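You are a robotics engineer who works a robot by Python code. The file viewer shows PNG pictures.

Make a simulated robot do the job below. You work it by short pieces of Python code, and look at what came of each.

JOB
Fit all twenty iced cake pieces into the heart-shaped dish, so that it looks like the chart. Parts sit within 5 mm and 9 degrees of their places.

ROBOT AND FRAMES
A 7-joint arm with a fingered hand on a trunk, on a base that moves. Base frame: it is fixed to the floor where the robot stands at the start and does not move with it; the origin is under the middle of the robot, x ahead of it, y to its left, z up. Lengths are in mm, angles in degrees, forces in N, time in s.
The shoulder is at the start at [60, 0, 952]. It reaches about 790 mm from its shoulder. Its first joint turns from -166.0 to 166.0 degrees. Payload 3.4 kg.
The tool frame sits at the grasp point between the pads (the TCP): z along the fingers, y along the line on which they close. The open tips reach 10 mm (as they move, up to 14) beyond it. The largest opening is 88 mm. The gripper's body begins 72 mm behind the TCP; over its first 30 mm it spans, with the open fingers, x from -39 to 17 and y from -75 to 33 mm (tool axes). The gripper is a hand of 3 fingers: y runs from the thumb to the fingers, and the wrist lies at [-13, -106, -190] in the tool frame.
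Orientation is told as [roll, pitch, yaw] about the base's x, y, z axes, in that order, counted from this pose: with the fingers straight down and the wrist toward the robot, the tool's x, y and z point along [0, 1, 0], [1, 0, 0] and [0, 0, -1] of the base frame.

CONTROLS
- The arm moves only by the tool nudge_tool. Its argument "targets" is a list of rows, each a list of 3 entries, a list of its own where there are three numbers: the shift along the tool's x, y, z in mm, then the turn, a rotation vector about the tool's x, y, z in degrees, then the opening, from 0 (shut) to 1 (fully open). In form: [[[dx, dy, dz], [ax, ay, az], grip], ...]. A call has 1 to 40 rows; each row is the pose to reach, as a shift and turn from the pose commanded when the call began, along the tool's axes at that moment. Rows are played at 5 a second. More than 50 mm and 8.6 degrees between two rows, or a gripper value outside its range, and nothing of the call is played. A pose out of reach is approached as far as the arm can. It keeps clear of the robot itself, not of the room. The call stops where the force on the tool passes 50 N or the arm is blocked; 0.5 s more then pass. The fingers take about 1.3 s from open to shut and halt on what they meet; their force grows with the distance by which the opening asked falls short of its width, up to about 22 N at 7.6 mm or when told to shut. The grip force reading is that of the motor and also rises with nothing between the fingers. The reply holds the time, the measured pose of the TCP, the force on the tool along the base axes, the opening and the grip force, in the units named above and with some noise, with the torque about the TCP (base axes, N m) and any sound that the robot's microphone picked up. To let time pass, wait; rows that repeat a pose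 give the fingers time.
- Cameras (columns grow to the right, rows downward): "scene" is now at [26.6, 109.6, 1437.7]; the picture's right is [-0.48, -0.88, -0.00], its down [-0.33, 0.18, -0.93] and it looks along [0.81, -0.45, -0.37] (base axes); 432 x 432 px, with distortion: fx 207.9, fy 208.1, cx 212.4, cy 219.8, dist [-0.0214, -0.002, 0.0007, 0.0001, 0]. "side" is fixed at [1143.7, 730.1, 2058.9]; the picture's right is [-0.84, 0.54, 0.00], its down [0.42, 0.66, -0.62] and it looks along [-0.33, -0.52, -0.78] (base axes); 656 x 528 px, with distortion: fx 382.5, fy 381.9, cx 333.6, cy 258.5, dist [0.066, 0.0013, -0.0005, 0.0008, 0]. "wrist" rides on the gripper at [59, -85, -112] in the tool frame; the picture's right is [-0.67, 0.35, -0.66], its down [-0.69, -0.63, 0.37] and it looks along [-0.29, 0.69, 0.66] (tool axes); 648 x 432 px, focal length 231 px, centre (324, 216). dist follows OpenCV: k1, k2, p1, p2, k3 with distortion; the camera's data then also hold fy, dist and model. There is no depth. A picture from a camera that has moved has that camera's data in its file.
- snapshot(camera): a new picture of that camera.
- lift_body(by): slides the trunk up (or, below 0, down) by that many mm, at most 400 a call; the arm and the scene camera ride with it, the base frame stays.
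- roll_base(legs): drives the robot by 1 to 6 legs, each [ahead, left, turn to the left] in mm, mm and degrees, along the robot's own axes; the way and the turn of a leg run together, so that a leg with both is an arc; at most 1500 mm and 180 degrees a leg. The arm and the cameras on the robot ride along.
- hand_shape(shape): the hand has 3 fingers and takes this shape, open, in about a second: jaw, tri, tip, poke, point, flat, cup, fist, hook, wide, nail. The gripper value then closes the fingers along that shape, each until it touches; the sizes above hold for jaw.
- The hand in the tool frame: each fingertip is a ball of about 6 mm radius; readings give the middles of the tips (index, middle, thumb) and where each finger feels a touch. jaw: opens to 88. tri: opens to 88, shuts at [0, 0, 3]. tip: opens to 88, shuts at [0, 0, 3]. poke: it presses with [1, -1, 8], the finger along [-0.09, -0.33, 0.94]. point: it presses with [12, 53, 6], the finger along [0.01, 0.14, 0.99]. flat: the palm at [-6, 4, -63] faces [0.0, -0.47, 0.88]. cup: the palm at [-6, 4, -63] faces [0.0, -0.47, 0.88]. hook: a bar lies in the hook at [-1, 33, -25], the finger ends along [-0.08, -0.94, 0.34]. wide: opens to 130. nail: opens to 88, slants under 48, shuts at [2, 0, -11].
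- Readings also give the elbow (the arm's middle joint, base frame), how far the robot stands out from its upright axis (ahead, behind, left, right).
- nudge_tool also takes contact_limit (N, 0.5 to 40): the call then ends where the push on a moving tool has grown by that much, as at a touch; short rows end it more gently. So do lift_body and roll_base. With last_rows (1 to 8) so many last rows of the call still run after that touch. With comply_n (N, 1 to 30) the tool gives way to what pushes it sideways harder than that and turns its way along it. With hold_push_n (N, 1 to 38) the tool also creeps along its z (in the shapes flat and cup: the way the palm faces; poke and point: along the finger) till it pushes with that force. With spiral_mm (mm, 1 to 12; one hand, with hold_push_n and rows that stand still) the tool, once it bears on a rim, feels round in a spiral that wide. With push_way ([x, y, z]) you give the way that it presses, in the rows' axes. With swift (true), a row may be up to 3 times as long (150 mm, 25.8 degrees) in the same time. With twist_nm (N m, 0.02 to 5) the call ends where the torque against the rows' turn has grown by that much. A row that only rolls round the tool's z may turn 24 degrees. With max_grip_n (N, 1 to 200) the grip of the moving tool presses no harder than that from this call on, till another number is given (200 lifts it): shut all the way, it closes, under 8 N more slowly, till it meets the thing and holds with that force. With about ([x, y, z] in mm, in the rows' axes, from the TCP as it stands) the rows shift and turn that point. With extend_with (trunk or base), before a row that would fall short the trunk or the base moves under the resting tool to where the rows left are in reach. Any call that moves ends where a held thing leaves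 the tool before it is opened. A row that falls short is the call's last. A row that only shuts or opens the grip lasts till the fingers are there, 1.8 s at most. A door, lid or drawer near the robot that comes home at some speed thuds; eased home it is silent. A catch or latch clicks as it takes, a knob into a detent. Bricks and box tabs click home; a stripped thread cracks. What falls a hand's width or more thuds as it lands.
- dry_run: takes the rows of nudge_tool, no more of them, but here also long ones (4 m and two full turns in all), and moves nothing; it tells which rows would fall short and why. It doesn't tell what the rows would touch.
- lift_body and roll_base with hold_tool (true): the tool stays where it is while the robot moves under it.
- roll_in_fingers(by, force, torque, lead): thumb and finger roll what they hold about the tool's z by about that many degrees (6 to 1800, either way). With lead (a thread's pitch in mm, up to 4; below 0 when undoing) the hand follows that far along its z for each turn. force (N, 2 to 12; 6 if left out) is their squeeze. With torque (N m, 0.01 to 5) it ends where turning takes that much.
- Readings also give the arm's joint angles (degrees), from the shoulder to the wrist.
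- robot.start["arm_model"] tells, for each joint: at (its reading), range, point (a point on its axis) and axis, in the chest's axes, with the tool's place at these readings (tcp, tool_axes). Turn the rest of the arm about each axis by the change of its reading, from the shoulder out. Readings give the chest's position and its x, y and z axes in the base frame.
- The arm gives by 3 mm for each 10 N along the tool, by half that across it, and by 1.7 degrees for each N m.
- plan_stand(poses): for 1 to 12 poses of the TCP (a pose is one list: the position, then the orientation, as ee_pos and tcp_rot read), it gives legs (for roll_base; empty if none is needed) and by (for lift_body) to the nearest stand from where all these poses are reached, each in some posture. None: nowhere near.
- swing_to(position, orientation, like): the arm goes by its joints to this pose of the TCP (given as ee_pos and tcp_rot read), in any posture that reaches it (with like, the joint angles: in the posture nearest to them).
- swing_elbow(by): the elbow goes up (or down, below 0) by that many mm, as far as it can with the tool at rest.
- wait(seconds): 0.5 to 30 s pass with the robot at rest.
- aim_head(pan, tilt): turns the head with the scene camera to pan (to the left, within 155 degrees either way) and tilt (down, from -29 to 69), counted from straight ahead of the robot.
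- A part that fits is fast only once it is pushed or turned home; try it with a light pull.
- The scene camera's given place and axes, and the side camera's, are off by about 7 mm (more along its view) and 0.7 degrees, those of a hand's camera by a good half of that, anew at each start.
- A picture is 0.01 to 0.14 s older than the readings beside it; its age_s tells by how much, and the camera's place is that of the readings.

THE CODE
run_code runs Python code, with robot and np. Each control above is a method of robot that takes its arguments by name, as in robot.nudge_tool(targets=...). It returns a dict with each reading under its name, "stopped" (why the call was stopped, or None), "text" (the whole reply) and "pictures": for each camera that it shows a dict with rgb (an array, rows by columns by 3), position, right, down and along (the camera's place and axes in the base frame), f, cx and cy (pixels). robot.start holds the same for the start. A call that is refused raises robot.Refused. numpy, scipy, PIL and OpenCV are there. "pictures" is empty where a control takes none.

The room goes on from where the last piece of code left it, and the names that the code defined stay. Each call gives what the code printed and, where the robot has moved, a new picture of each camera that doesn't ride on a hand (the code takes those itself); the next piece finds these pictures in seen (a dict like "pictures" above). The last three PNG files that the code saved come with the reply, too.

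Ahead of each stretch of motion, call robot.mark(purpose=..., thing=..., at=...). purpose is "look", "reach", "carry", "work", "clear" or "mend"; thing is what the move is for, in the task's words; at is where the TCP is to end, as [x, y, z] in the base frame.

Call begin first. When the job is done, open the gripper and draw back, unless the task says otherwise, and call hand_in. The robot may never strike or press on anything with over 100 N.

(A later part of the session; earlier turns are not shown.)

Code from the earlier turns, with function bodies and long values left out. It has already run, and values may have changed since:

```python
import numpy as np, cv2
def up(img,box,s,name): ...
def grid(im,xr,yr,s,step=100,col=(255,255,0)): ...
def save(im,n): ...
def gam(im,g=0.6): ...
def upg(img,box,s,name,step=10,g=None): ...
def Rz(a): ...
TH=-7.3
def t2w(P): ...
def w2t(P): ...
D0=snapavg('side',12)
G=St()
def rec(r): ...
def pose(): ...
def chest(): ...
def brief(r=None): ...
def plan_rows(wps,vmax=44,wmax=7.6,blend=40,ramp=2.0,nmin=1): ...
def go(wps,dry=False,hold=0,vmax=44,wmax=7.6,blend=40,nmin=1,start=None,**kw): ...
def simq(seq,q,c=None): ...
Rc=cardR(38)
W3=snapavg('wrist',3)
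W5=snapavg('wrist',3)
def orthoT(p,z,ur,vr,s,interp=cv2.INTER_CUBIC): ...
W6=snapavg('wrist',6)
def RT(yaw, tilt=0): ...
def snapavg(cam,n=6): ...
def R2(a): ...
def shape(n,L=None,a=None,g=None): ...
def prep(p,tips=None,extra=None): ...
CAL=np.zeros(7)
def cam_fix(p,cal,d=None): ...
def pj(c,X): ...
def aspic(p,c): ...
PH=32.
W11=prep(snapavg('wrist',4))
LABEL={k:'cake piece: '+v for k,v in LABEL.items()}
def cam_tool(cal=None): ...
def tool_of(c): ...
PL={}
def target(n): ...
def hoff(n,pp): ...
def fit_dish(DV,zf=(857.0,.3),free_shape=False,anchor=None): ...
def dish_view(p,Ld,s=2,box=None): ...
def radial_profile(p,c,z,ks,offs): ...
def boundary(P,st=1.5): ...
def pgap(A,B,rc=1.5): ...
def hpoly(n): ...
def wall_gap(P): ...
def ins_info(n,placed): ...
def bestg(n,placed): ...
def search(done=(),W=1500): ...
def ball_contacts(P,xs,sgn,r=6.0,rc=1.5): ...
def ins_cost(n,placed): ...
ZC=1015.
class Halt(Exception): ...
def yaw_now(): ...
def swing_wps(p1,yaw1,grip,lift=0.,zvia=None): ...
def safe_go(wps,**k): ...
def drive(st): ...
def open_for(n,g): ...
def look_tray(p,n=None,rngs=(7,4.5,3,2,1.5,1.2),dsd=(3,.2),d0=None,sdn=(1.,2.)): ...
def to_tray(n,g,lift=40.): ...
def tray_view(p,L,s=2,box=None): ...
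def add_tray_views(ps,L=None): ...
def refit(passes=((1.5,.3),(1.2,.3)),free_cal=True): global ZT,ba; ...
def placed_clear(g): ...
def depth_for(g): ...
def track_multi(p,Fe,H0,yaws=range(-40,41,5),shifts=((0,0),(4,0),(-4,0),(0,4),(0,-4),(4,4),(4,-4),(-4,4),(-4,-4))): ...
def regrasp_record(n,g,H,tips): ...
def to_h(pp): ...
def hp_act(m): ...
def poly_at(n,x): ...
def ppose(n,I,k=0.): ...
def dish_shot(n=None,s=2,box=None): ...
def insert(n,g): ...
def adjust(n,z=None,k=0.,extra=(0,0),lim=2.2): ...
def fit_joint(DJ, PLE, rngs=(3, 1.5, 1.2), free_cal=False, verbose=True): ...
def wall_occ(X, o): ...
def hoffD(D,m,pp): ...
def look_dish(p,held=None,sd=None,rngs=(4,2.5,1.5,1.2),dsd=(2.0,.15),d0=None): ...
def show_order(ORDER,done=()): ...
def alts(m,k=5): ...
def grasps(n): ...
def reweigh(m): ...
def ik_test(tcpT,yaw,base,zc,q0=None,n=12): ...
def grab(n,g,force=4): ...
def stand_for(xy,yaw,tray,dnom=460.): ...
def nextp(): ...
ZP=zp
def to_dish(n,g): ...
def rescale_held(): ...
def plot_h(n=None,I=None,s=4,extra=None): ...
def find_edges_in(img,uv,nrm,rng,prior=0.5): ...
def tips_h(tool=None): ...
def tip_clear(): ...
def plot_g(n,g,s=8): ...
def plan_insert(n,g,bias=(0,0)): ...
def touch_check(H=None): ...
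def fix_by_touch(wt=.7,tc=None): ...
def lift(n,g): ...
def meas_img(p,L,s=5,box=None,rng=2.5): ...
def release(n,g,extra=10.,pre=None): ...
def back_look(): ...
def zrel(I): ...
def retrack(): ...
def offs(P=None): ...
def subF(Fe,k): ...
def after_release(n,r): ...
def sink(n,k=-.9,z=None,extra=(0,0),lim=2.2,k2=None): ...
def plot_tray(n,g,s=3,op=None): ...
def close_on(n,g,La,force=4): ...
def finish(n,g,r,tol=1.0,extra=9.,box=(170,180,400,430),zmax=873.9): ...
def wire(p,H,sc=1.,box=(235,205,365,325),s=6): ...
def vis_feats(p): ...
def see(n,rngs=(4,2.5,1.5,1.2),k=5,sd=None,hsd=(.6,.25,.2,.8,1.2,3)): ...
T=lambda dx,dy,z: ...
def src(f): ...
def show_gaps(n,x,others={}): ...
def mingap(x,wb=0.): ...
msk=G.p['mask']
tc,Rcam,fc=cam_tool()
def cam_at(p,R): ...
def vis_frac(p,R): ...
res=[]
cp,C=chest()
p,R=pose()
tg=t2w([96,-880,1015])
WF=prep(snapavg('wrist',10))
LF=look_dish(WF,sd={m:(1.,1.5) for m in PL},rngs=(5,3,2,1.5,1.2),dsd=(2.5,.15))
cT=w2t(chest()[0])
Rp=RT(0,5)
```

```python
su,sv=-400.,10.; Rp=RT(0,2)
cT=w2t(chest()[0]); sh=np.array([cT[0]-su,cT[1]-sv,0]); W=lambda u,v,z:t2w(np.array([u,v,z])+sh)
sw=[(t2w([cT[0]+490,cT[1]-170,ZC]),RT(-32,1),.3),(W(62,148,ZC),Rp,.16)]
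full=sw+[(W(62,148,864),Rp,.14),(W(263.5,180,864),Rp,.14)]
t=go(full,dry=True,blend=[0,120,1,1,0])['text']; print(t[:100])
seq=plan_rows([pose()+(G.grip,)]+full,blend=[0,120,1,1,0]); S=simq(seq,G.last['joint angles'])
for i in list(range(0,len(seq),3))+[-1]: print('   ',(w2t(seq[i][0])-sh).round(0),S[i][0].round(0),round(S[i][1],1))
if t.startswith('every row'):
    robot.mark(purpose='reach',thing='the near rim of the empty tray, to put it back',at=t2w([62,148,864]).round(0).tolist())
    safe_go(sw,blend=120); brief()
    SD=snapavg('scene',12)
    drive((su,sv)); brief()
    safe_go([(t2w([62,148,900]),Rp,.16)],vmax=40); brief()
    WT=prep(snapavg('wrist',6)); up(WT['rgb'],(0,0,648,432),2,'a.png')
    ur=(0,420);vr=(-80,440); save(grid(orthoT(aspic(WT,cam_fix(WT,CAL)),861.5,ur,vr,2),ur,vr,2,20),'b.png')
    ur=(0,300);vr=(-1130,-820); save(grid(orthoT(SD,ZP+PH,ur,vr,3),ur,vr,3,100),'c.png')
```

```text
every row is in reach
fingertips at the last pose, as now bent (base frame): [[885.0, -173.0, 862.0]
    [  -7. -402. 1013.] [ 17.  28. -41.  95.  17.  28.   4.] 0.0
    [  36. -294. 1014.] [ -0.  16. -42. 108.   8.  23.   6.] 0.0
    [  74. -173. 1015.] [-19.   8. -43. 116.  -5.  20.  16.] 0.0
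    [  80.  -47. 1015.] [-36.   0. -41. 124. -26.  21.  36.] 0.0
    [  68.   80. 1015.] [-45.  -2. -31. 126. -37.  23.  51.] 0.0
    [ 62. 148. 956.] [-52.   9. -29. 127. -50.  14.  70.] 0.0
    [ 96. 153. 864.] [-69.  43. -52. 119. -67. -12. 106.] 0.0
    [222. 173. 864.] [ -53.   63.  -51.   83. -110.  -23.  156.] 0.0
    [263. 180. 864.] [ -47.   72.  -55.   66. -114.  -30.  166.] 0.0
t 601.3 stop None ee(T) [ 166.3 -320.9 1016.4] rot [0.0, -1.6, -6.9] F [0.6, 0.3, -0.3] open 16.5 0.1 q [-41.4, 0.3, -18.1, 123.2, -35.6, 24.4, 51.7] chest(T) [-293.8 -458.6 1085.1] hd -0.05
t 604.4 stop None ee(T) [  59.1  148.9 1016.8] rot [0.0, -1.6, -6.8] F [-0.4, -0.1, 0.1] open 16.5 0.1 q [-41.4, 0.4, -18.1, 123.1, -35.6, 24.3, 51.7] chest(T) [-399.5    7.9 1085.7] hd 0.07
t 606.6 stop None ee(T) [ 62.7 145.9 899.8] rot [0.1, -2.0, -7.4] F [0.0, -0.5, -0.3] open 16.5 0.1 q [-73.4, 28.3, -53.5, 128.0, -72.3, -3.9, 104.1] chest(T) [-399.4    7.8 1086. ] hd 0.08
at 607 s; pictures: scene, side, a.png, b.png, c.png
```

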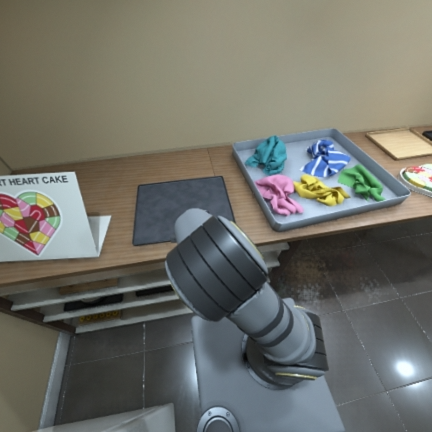

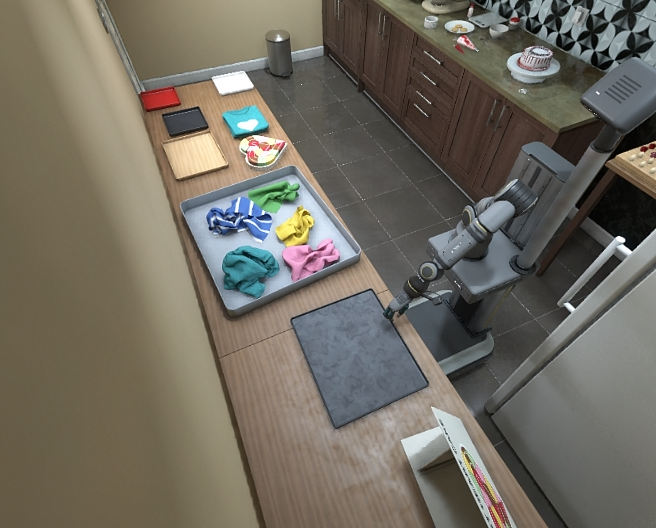

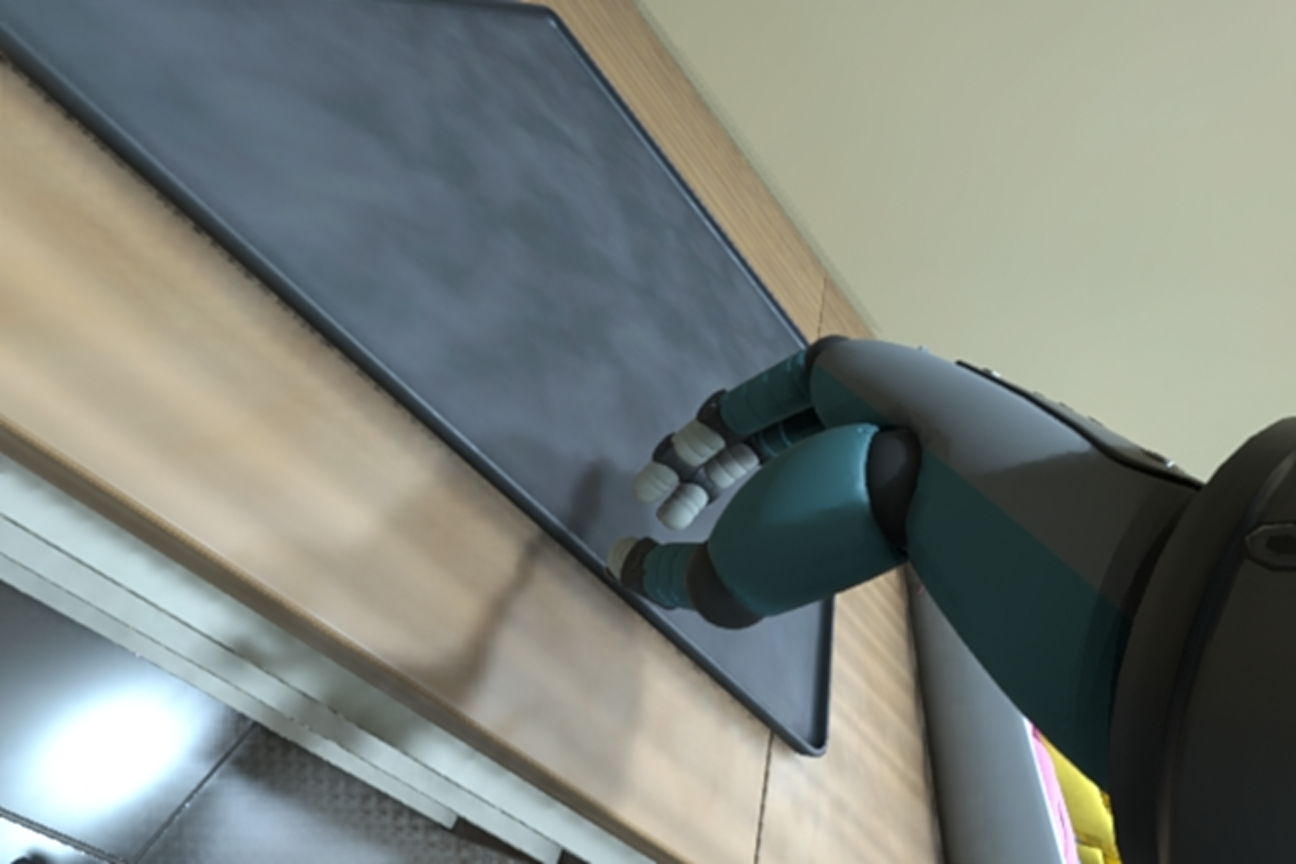

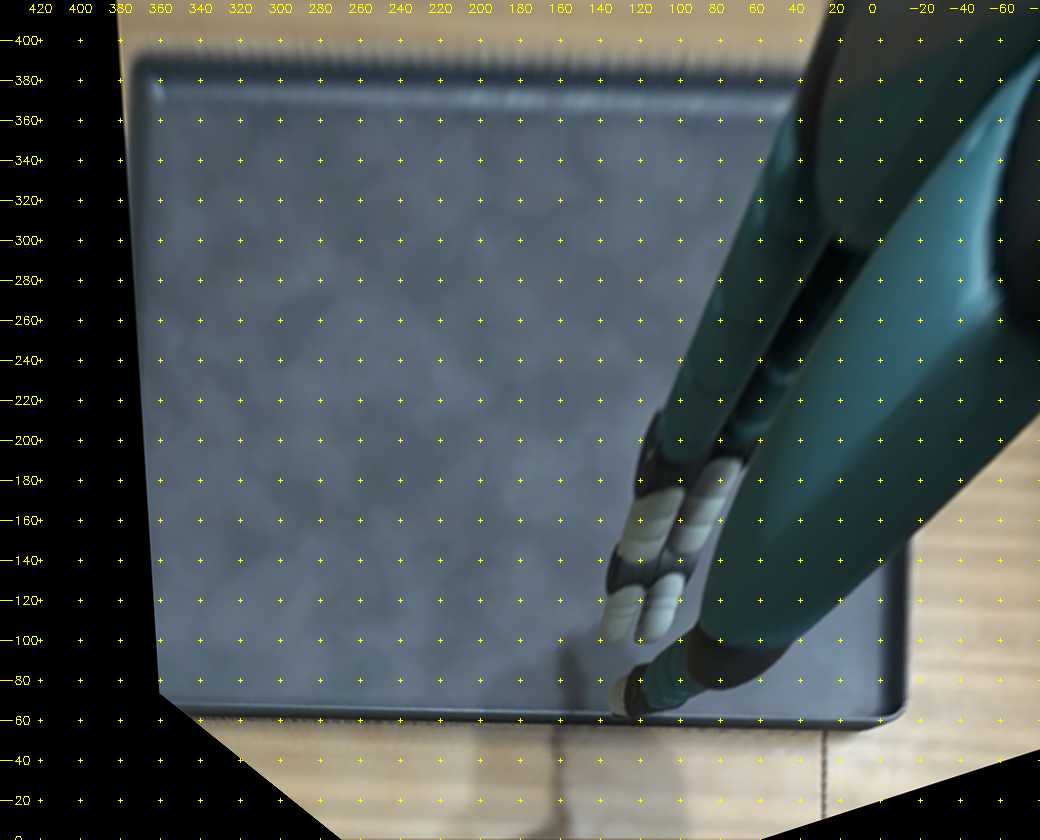

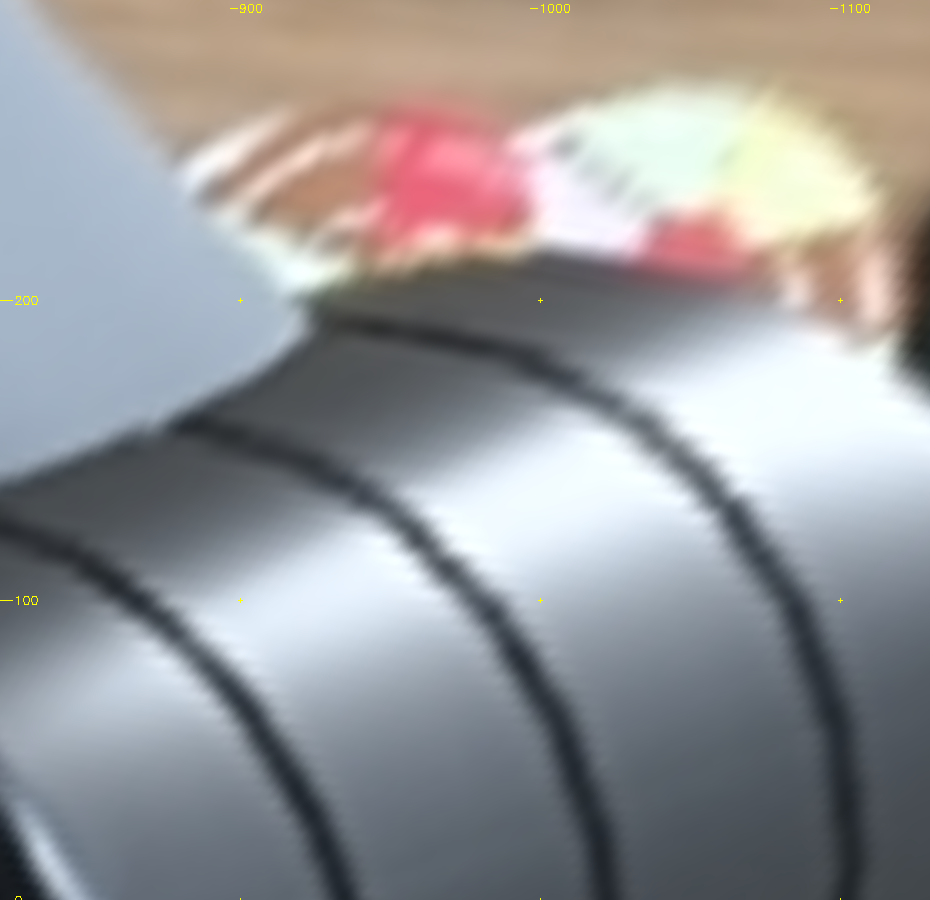

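```python
print(go([(t2w([62.5,148,864]),Rp,.14),(t2w([263.5,180,864]),Rp,.14)],dry=True,blend=1,vmax=14)['text'][:200])
r=go([(t2w([62.5,148,875]),Rp,.15)],vmax=14); 
r=go([(t2w([62.5,148,863]),Rp,.15)],vmax=2.5,contact_limit=2.5); brief(); print(r['fingertips'],r.get('touch'))
WT2=prep(snapavg('wrist',4)); up(WT2['rgb'],(200,150,450,400),4,'a.png')
```

```text
every row is in reach
fingertips at the last pose, as now bent (base frame): [[831.0, 305.0, 861.0], [829.0, 291.0, 861.0], [804.0, 304.0, 861.0]]
t 609.5 stop None ee(T) [ 62.6 147.3 862.8] rot [0.1, -2.3, -7.3] F [-0.3, -0.6, 1.7] open 15.5 0.1 q [-78.5, 43.9, -58.8, 127.3, -56.7, -15.1, 99.5] chest(T) [-399.5    7.8 1086. ] hd 0.08
[[4.6, 13.0, 3.0], [-8.5, 13.0, 2.6], [-0.4, -13.6, 2.6]] [[7.8, 12.8, 10.7], None, None]
at 610 s; pictures: scene, side, a.png
```

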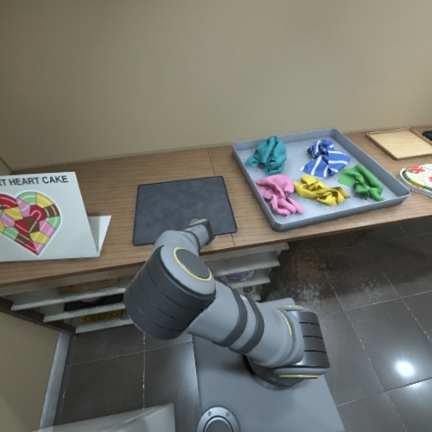

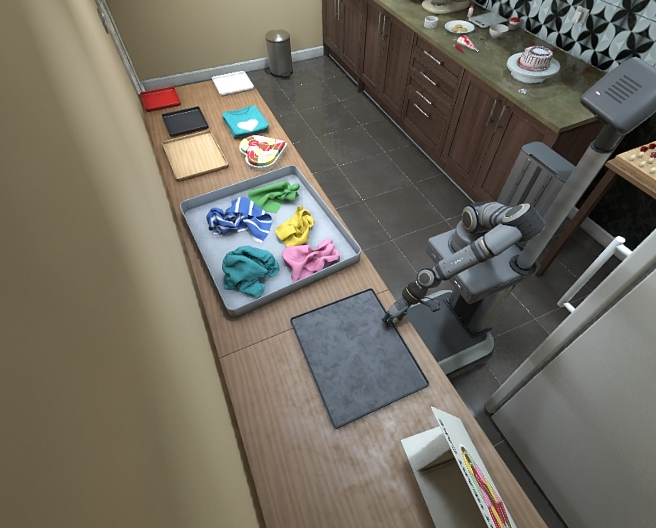

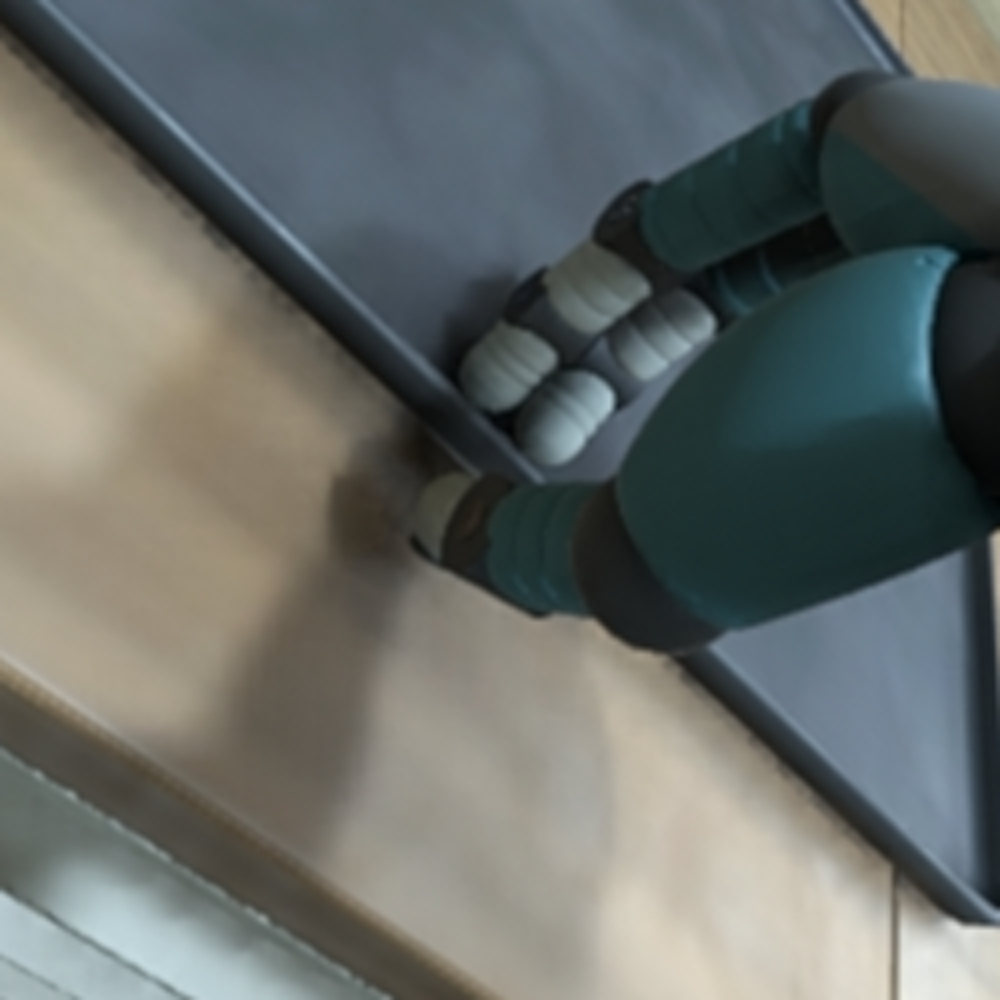

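```python
r=rec(robot.nudge_tool(targets=[[[0,0,0],[0,0,0],0.0]],max_grip_n=12)); G.grip=0.; brief(); print(r.get('touch'),r['fingertips'])
t=r.get('touch') or [None]*3
if t[2] is not None and r['opening']>2:
    tg=t2w([263.5,179.5,863.3])
    robot.mark(purpose='work',thing='the empty tray, slid back to where it stood',at=tg.round(0).tolist())
    r=go([(tg,Rp,0.)],vmax=5,contact_limit=12) if False else go([(tg,Rp,0.)],vmax=12,contact_limit=12); brief(); print(r.get('touch'),r['fingertips'])
WT3=prep(snapavg('wrist',6)); up(WT3['rgb'],(0,0,648,432),2,'a.png')
```

```text
t 611.0 stop None ee(T) [ 63.4 146.8 864.2] rot [0.1, -2.4, -7.4] F [3.5, -2.2, 2.6] open 0.4 12.1 q [-78.5, 43.9, -58.9, 127.3, -56.6, -15.1, 99.5] chest(T) [-399.3    7.6 1086. ] hd 0.07
[[6.1, 2.2, 4.5], [-8.7, 2.5, 2.4], [1.4, -1.6, 1.5]] [[6.8, 4.6, 4.2], [-9.2, 6.2, 2.7], [0.2, -5.1, 2.2]]
at 611 s; pictures: scene, side, a.png
```

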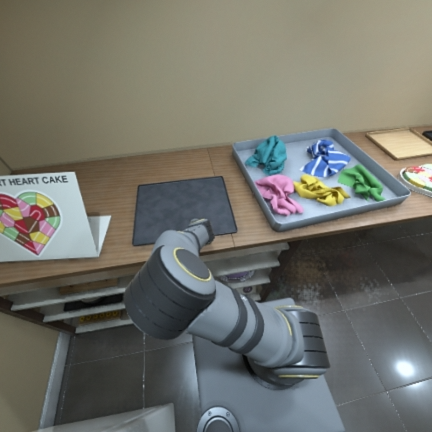

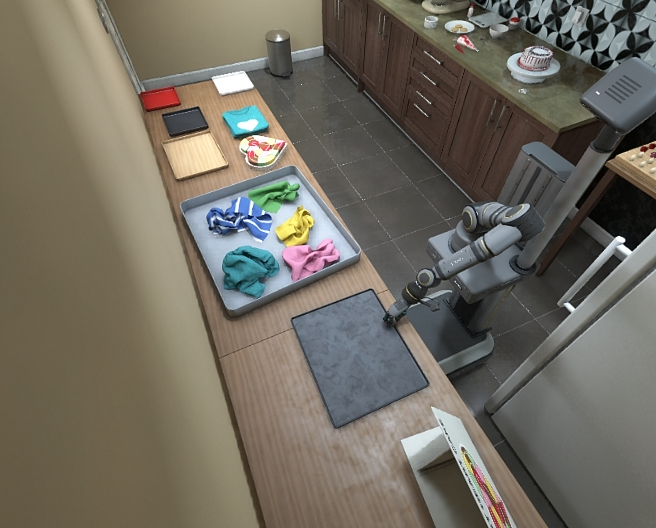

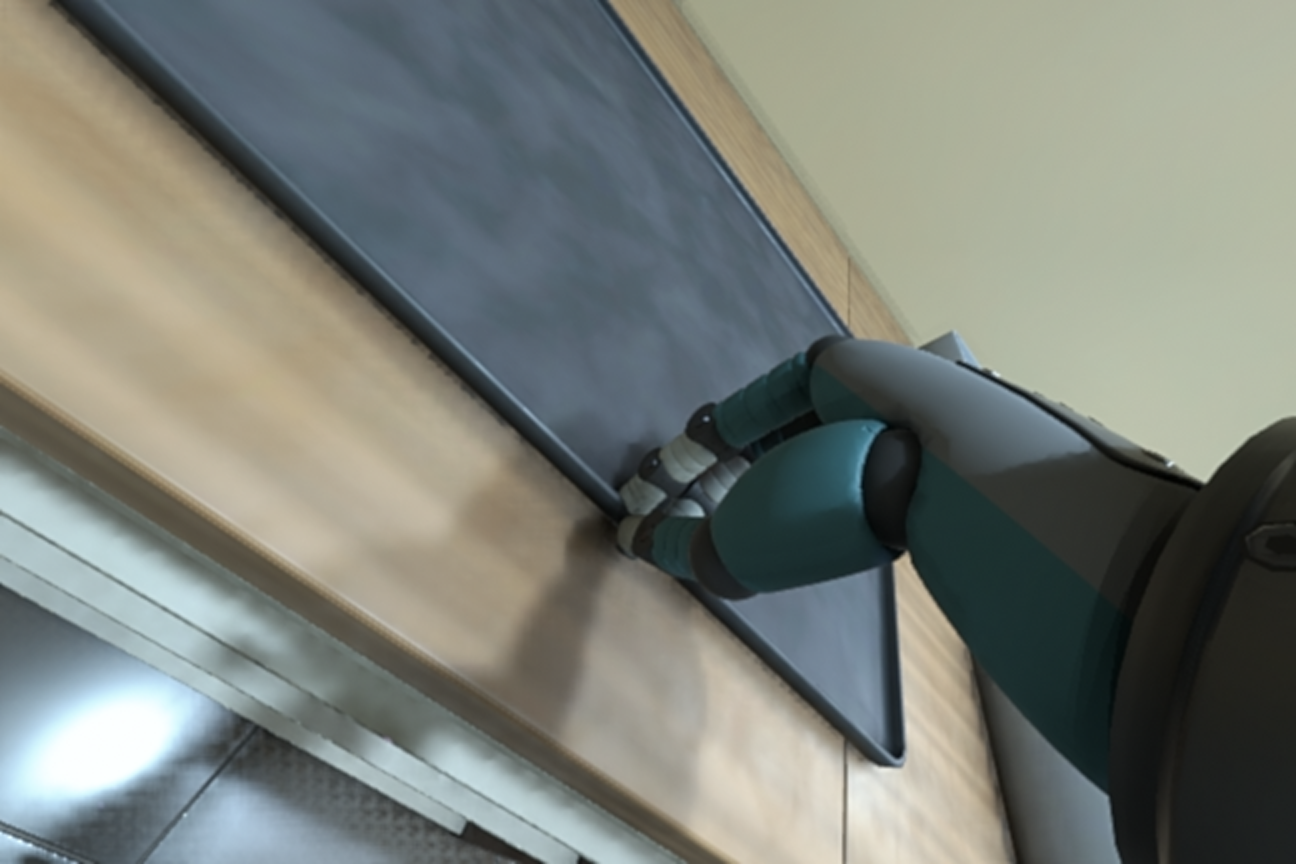

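```python
upg(WT3['rgb'],(270,200,390,320),8,'a.png',g=.6); upg(W11['rgb'],(270,200,390,320),8,'b.png',g=.6)
c=cam_fix(WT3,CAL); t,R=tool_of(c); print(w2t(t))
ur=(20,120);vr=(120,260); save(gam(grid(orthoT(aspic(WT3,c),861.5,ur,vr,7),ur,vr,7,10),.6),'c.png')
print(robot.snapshot(camera='wrist')['text'][:700])
```

```text
[ 61.64 148.11 863.51]
taken
at 611 s; pictures: a.png, b.png, c.png
```

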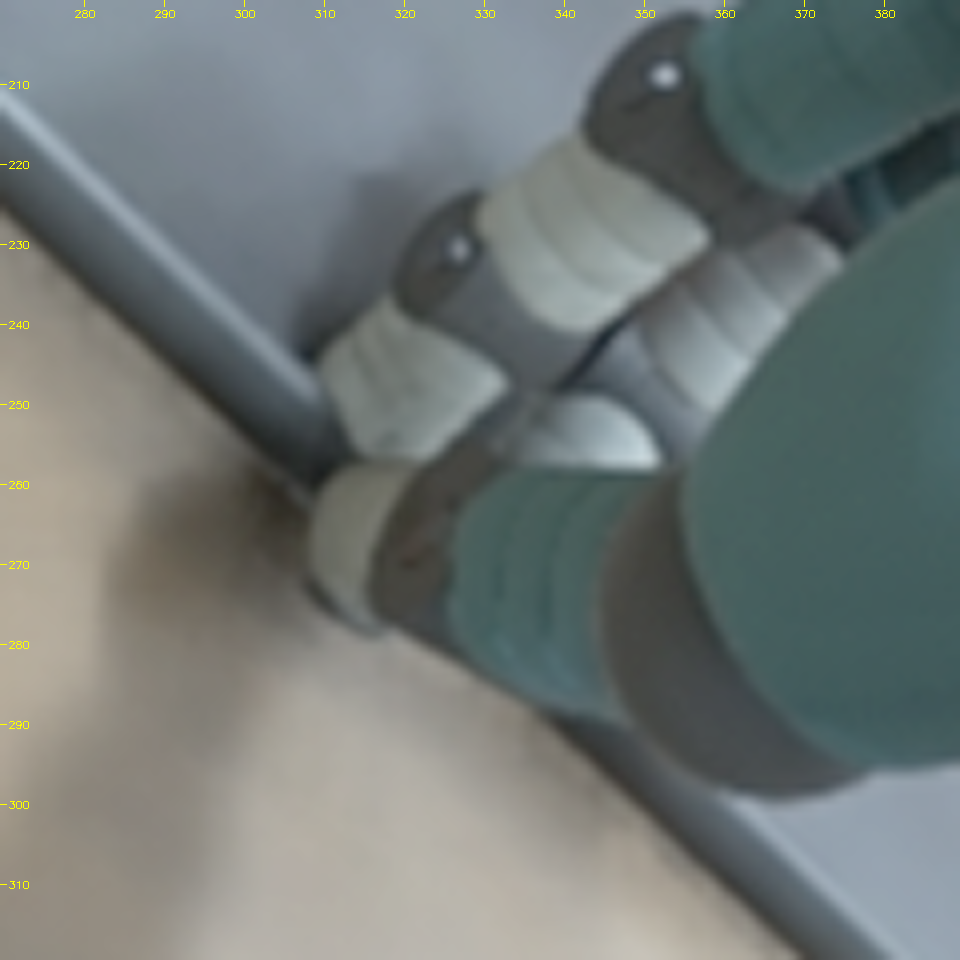

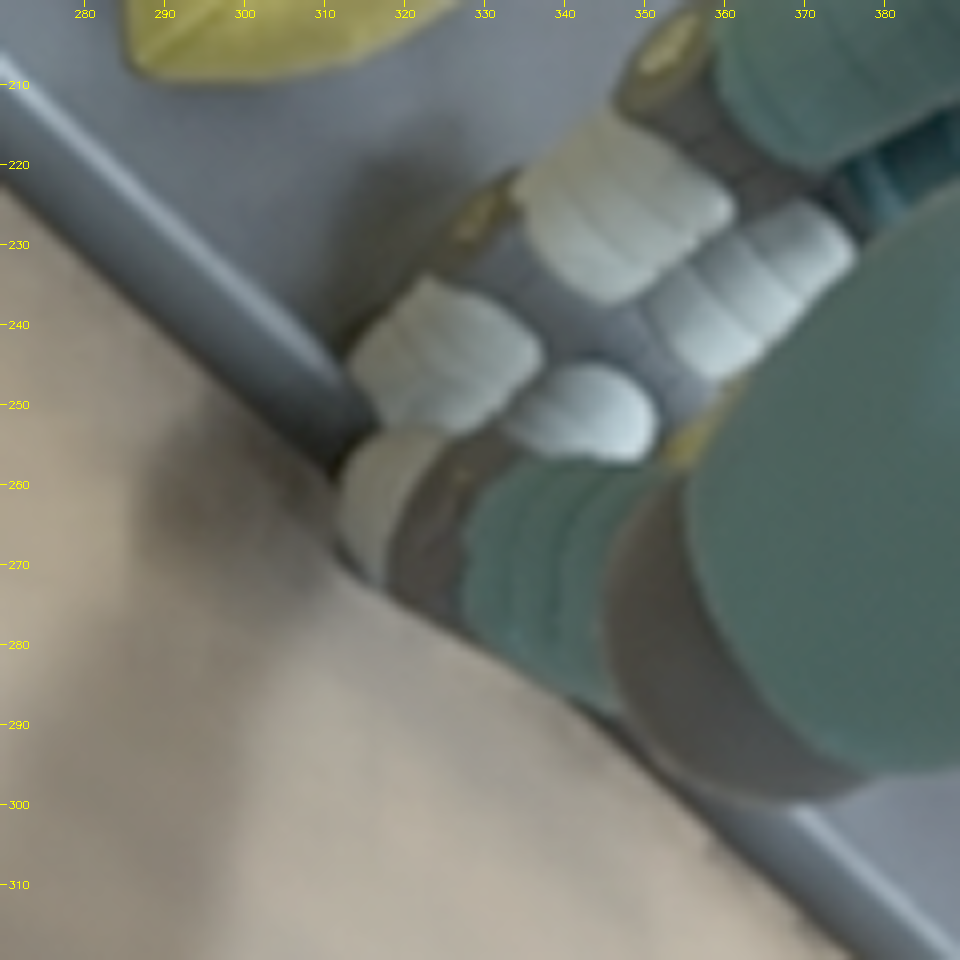

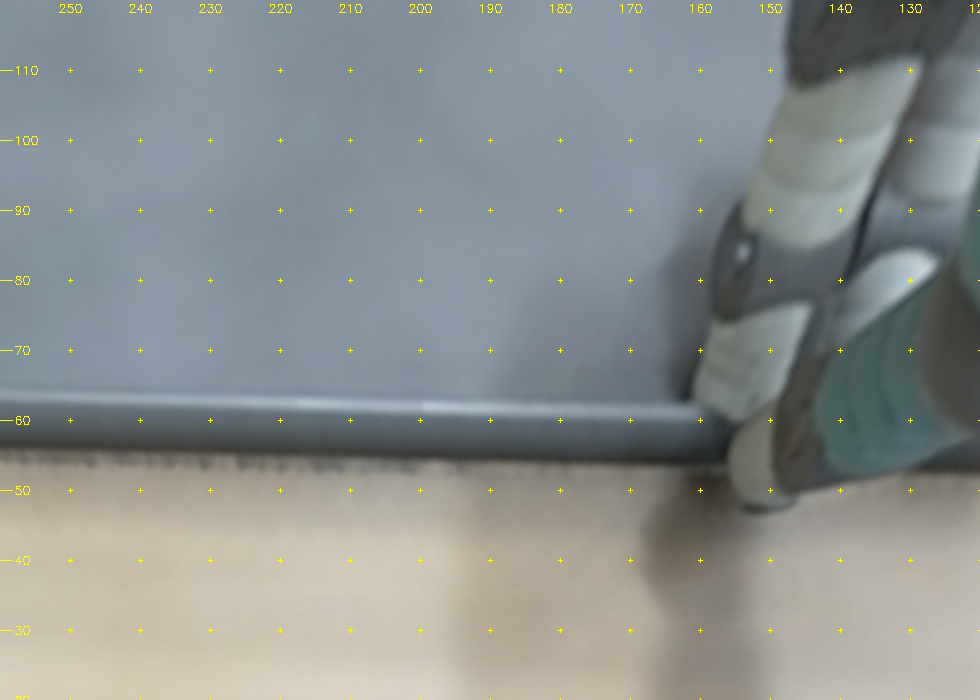

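```python
tg=t2w([264.5,179.,863.6])
robot.mark(purpose='work',thing='the empty tray, slid back to where it stood',at=tg.round(0).tolist())
r=go([(tg,Rp,0.)],vmax=12,contact_limit=14); brief(); print(r.get('touch'),r['fingertips'])
WT3=prep(snapavg('wrist',6)); up(WT3['rgb'],(0,0,648,432),2,'a.png')
D2=snapavg('side',8); ur=(-30,680);vr=(-200,650)
save(np.hstack([grid(orthoT(D0,860,ur,vr,.9),ur,vr,.9,100),grid(orthoT(D2,860,ur,vr,.9),ur,vr,.9,100)]),'b.png')
```

```text
t 619.9 stop None ee(T) [262.5 182.5 862.3] rot [0.1, -1.8, -7.3] F [-5.5, -1.4, 7.3] open 0.2 11.7 q [-47.7, 73.5, -57.6, 65.6, -110.9, -31.4, 166.3] chest(T) [-400.     9.2 1084.5] hd 0.07
[[6.3, 1.6, 5.8], [-8.9, 1.1, 2.3], [1.5, -2.8, 2.2]] [[4.6, 3.0, 2.8], [-9.1, 5.2, 3.1], [0.9, -7.2, 2.2]]
at 620 s; pictures: scene, side, a.png, b.png
```

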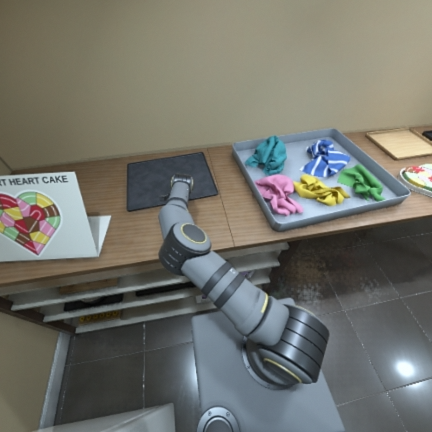

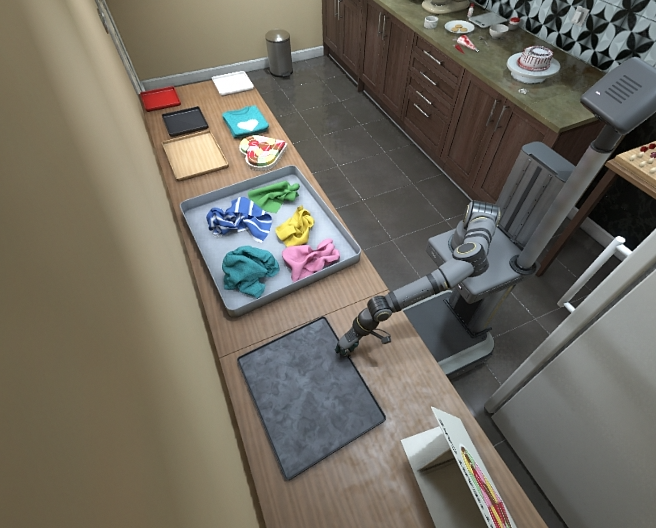

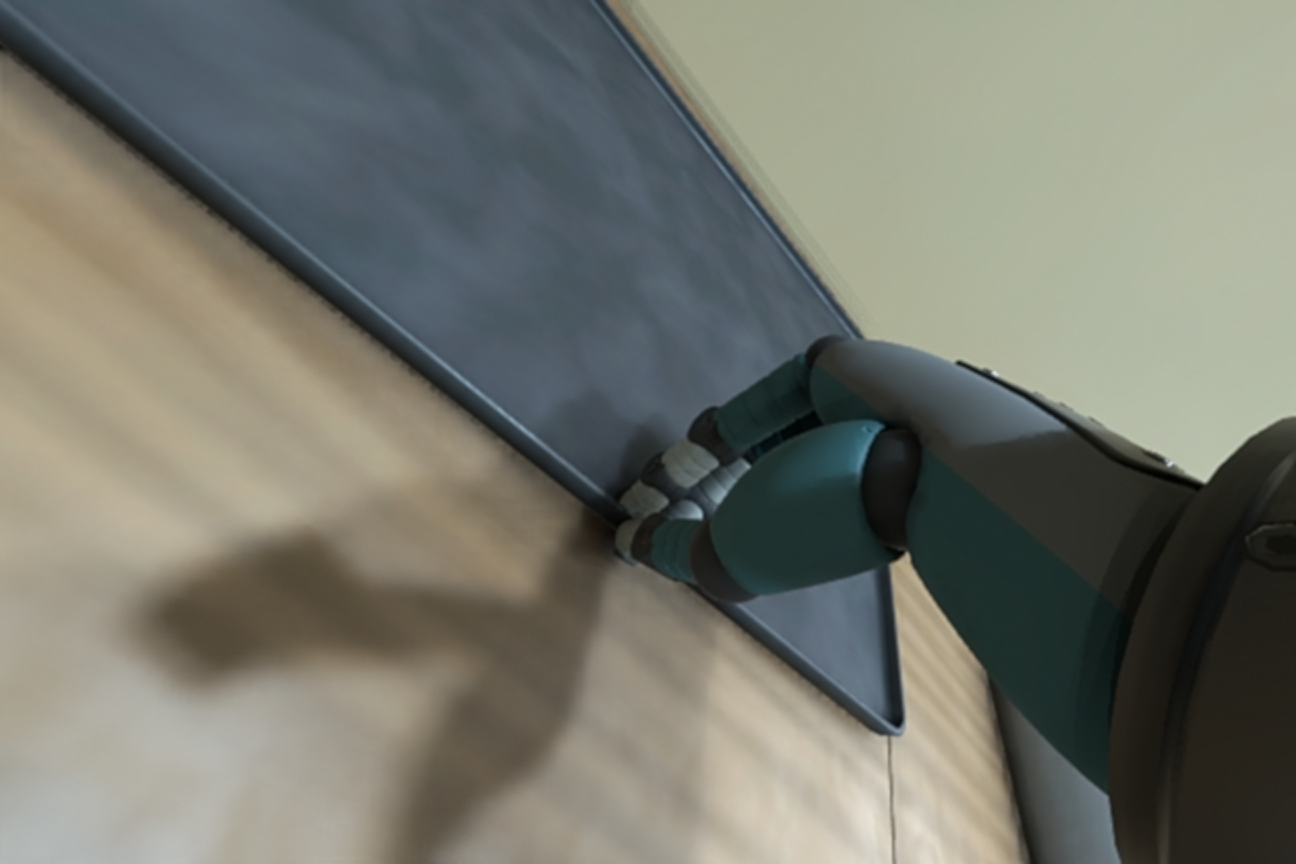

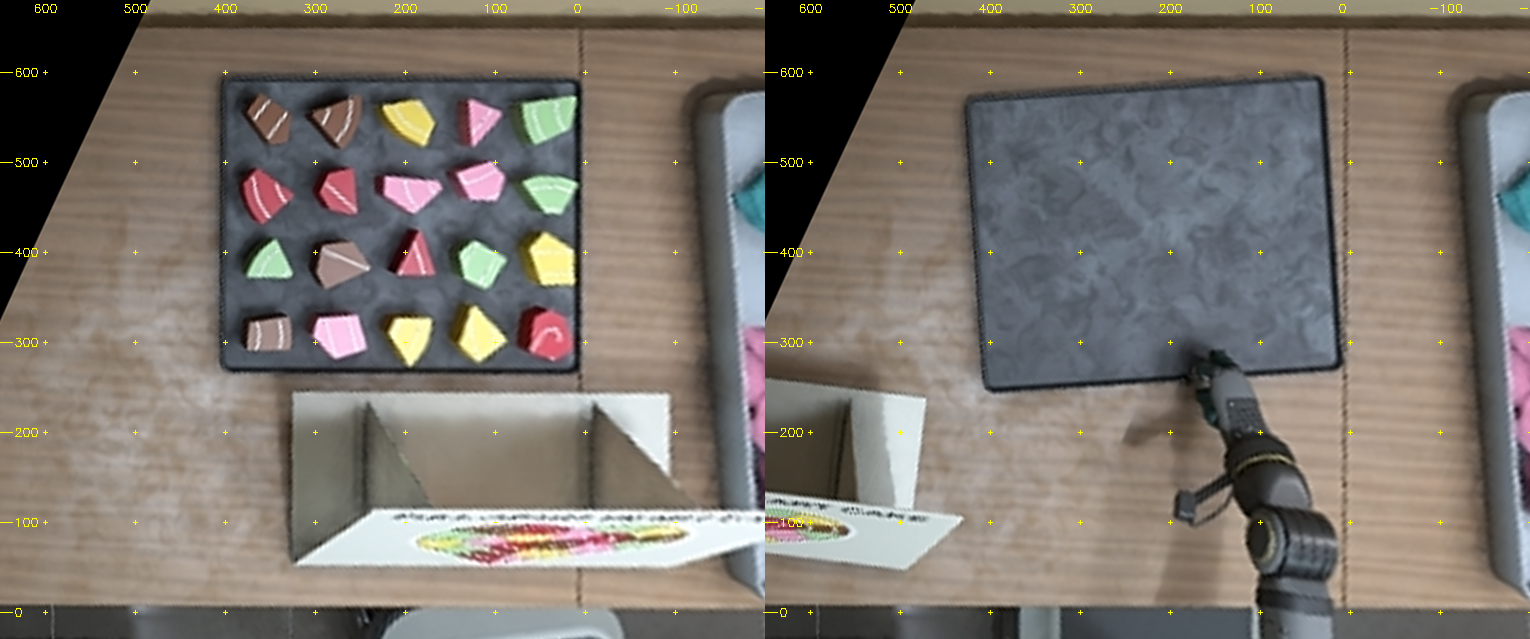

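```python
tg=t2w([272,200,863.6]); 
t=go([(tg,Rp,0.)],vmax=5,dry=True)['text']; print(t[:300])
if t.startswith('every row'):
    robot.mark(purpose='work',thing='the empty tray, squared up in its place',at=tg.round(0).tolist())
    r=go([(tg,Rp,0.)],vmax=5,contact_limit=14); brief(); print(r.get('touch'),r['fingertips'])
    D2=snapavg('side',8); ur=(-30,680);vr=(-200,650)
    save(np.hstack([grid(orthoT(D0,860,ur,vr,.9),ur,vr,.9,100),grid(orthoT(D2,860,ur,vr,.9),ur,vr,.9,100)]),'b.png')
```

```text
every row is in reach
fingertips at the last pose, as now bent (base frame): [[833.0, 323.0, 858.0], [833.0, 309.0, 858.0], [823.0, 320.0, 859.0]]
t 621.7 stop None ee(T) [273.6 198.1 864.9] rot [0.2, -1.9, -6.9] F [-1.5, -2.1, 5.4] open 0.2 11.6 q [-47.4, 78.7, -62.7, 58.5, -109.2, -35.0, 171.6] chest(T) [-401.1    8.4 1088.1] hd 0.08
[[5.8, 3.0, 5.9], [-9.0, 2.7, 5.7], [-0.3, -1.7, 3.5]] [[4.4, 5.3, 4.3], [-8.9, 6.2, 2.3], [-0.2, -5.9, 1.8]]
at 622 s; pictures: scene, side, b.png
```

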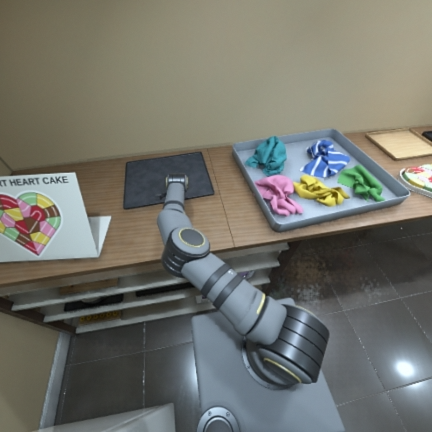

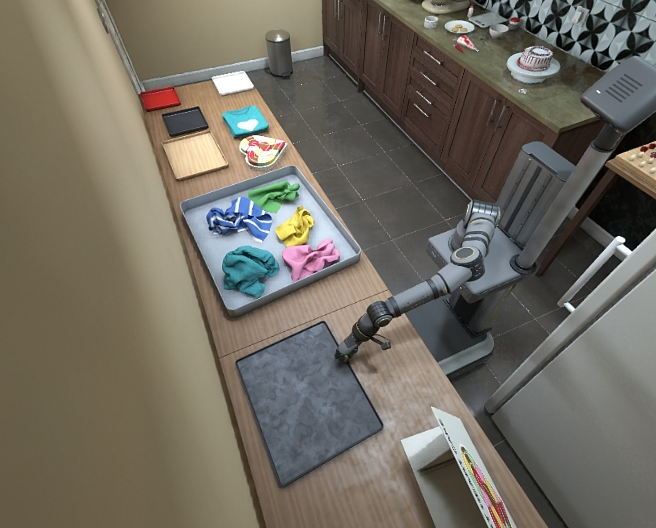

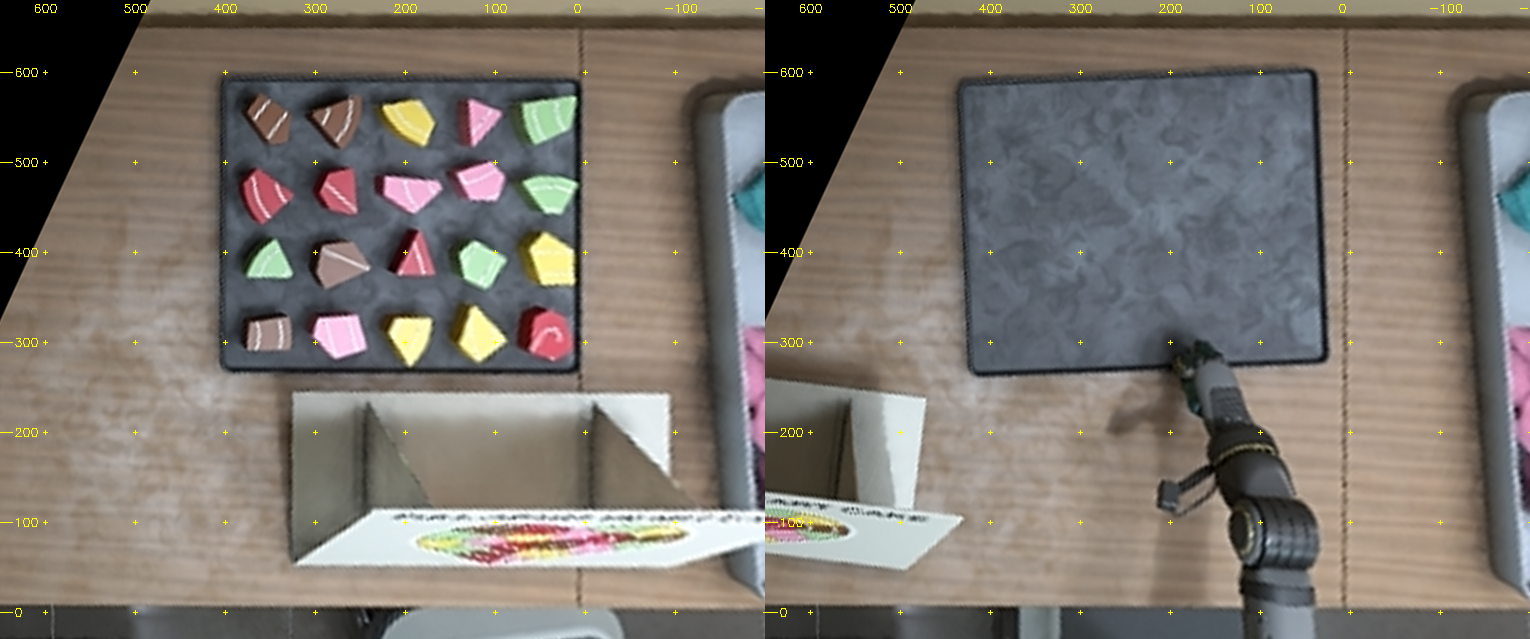

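```python
for w in (W3,W5,W6): print(w['rd']['joint angles'],w2t(w['rd']['ee_pos']).round(1),w2t(w['rd']['chest position']).round(0),w['rd']['opening'],w['rd']['finger_force'],w['rd'].get('touch'))
print([ (j['range']) for j in robot.start['arm_model']['joints']] if 'joints' in robot.start['arm_model'] else robot.start['arm_model'])
p,R=pose(); Gc1=t2w([150,510,1030]); Gc0=t2w([150,-66,1030]); cT=w2t(chest()[0])
for su,sv in ((cT[0],cT[1]),(-330,25),(-290,30),(-260,30)):
    sh=t2w([cT[0]-su,cT[1]-sv,0])-t2w([0,0,0])
    wps=[(p+[0,0,60],R,.16),(Gc1-90*Rc[:,2]+sh,Rc,.6),(Gc1+sh,Rc,.35),(Gc0+sh,Rc,.35)]
    print(su,sv,go(wps,dry=True,blend=[0,40,1,1,0])['text'][:600])
    seq=plan_rows([pose()+(G.grip,)]+wps,blend=[0,40,1,1,0]); S=simq(seq,G.last['joint angles'])
    for i in list(range(0,len(seq),4))+[-1]: print('   ',(w2t(seq[i][0]-sh)).round(0),S[i][0].round(0),round(S[i][1],1))
```

```text
Traceback (most recent call last):
  File "code205", line 1, in <module>
    for w in (W3,W5,W6): print(w['rd']['joint angles'],w2t(w['rd']['ee_pos']).round(1),w2t(w['rd']['chest position']).round(0),w['rd']['opening'],w['rd']['finger_force'],w['rd'].get('touch'))
                               ~~~~~~~^^^^^^^^^^^^^^^^
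KeyError: 'joint angles'
at 622 s; pictures: none, as the robot has not moved
```

```python
print(str(robot.start['arm_model'])[:900])
p,R=pose(); Gc1=t2w([150,510,1030]); Gc0=t2w([150,-66,1030]); cT=w2t(chest()[0])
for su,sv in ((cT[0],cT[1]),(-330,25),(-290,30),(-260,30)):
    sh=t2w([cT[0]-su,cT[1]-sv,0])-t2w([0,0,0])
    wps=[(p+[0,0,60],R,.16),(Gc1-90*Rc[:,2]+sh,Rc,.6),(Gc1+sh,Rc,.35),(Gc0+sh,Rc,.35)]
    print(su,sv,go(wps,dry=True,blend=[0,40,1,1,0])['text'][:600])
    seq=plan_rows([pose()+(G.grip,)]+wps,blend=[0,40,1,1,0]); S=simq(seq,G.last['joint angles'])
    for i in list(range(0,len(seq),4))+[-1]: print('   ',(w2t(seq[i][0]-sh)).round(0),S[i][0].round(0),round(S[i][1],1))
```

```text
{'at': [6.37, -10.26, -64.82, 90.83, 25.87, 81.82, -72.93], 'range': [[-164.0, 164.0], [-84.0, 118.0], [-147.0, 147.0], [2.0, 147.0], [-164.0, 164.0], [-115.0, 115.0], [-172.0, 172.0]], 'point': [[60.7, -0.1, -153.2], [60.8, -0.1, 0.3], [47.1, 1.4, 77.2], [25.8, -27.4, 259.1], [51.5, -121.2, 299.0], [118.8, -321.0, 311.9], [160.8, -321.0, 255.9]], 'axis': [[-0.0009, 0.0001, -1.0], [0.1109, 0.9938, 0.0], [-0.1762, 0.0197, 0.9842], [0.9323, 0.3241, 0.1604], [0.3184, -0.946, 0.0612], [0.764, 0.2943, 0.5742], [0.6008, 0.0001, -0.7994]], 'slides': [False, False, False, False, False, False, False], 'tcp': [224.4, -308.3, 121.9], 'tool_axes': [[-0.0007, 1.0, -0.0004], [1.0, 0.0007, -0.0013], [-0.0013, -0.0004, -1.0]]}
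-401.1186461097838 8.400103752572896 would fall short: row 3, 4, 5, 6, 7, 8, 9, 10, 11, 12, 13, 14, 15, 16, 17, 18, 19, 20 (row 3: joint 7 at its end (1 is at the shoulder); short by 23.0 mm and 3.0 degrees; another posture of the arm reaches the last pose; with extend_with the robot looks for a place from which the rows are in reach)
fingertips at the last pose, as now bent (base frame): [[678.0, 79.0, 1027.0], [673.0, 70.0, 1017.0], [668.0, 76.0, 1030.0]]
    [274. 198. 876.] [-51.  87. -80.  59. -90. -45. 169.] 0.4
    [241. 280. 977.] [-57.  66. -71.  64. -94. -52. 169.] 51.5
    [ 194.  398. 1052.] [-51.  40. -36.  74. -95. -39. 169.] 102.6
    [ 150.  488. 1030.] [-46.  45. -16.  75. -83. -27. 169.] 73.8
    [ 150.  318. 1030.] [-44.  35. -34.  90. -95. -49. 169.] 48.7
    [ 150.  147. 1030.] [-41.  49. -64.  88. -90. -82. 169.] 2.0
    [ 150.  -23. 1030.] [-13.  56. -63.  74. -92. -97. 160.] 0.0
    [ 150.  -66. 1030.] [  -5.   59.  -62.   67.  -91. -100.  160.] 0.0
-330 25 would fall short: row 3, 4, 5, 6, 7, 8, 9, 10, 11, 12, 13, 14, 15, 16, 17, 18 (row 3: joint 7 at its end (1 is at the shoulder); short by 9.0 mm and 1.0 degrees; another posture of the arm reaches the last pose; with extend_with the robot looks for a place from which the rows are in reach)
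fingertips at the last pose, as now bent (base frame): [[605.0, 72.0, 1027.0], [601.0, 63.0, 1017.0], [595.0, 69.0, 1030.0]]
    [345. 215. 876.] [-51.  87. -80.  59. -90. -45. 169.] 0.4
    [288. 291. 977.] [-61.  64. -72.  71. -96. -53. 169.] 45.9
    [ 207.  400. 1052.] [-66.  33. -49.  88. -95. -41. 169.] 95.7
    [ 150.  489. 1030.] [-46.  33.  -9.  92. -87. -22. 169.] 53.4
    [ 150.  318. 1030.] [-73.  35. -67. 106. -87. -59. 169.] 33.1
    [ 150.  147. 1030.] [-54.  41. -75. 108. -93. -82. 161.] 0.0
    [ 150.  -23. 1030.] [-20.  49. -69.  94. -97. -99. 148.] 0.0
    [ 150.  -66. 1030.] [ -11.   52.  -67.   87.  -97. -103.  147.] 0.0
-290 30 would fall short: row 4, 5, 6, 7, 8, 9, 10, 11, 12, 13, 14, 15, 16, 17 (row 4: joint 7 at its end (1 is at the shoulder); short by 41.0 mm and 7.0 degrees; another posture of the arm reaches the last pose; with extend_with the robot looks for a place from which the rows are in reach)
fingertips at the last pose, as now bent (base frame): [[565.0, 72.0, 1027.0], [560.0, 63.0, 1017.0], [554.0, 69.0, 1030.0]]
    [385. 220. 876.] [-51.  87. -80.  59. -90. -45. 169.] 0.4
    [315. 293. 976.] [-64.  63. -72.  74. -97. -52. 169.] 40.3
    [ 214.  401. 1051.] [-70.  29. -50.  96. -96. -39. 169.] 75.6
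    [ 150.  489. 1030.] [-31.  28.  12.  99. -93. -13. 169.] 42.3
    [ 150.  318. 1030.] [-86.  33. -77. 115. -87. -59. 169.] 30.1
    [ 150.  148. 1030.] [-62.  34. -80. 118. -98. -78. 157.] 0.0
    [ 150.  -23. 1030.] [ -22.   43.  -71.  103. -103.  -97.  143.] 0.0
    [ 150.  -66. 1030.] [ -13.   46.  -68.   96. -104. -101.  141.] 0.0
-260 30 would fall short: row 4, 5, 6, 7, 8, 9, 10, 11, 12, 13, 14, 15, 16, 17 (row 4: joint 7 at its end (1 is at the shoulder); short by 32.0 mm and 5.0 degrees; another posture of the arm reaches the last pose; with extend_with the robot looks for a place from which the rows are in reach)
fingertips at the last pose, as now bent (base frame): [[535.0, 76.0, 1027.0], [531.0, 67.0, 1017.0], [525.0, 73.0, 1030.0]]
    [415. 220. 876.] [-51.  87. -80.  59. -90. -45. 169.] 0.4
    [336. 292. 976.] [-66.  63. -74.  77. -96. -53. 169.] 35.0
    [ 222.  398. 1049.] [-84.  26. -61. 100. -96. -39. 169.] 96.7
    [ 150.  494. 1030.] [-29.  26.  19. 104. -92.  -9. 169.] 37.8
    [ 150.  321. 1030.] [-91.  19. -74. 121. -96. -46. 169.] 29.9
    [ 150.  149. 1030.] [ -71.   30.  -88.  126. -100.  -76.  156.] 0.0
    [ 150.  -23. 1030.] [ -25.   37.  -73.  110. -108.  -95.  140.] 0.0
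    [ 150.  -66. 1030.] [ -14.   42.  -70.  103. -108.  -99.  137.] 0.0
at 622 s; pictures: scene, side
```

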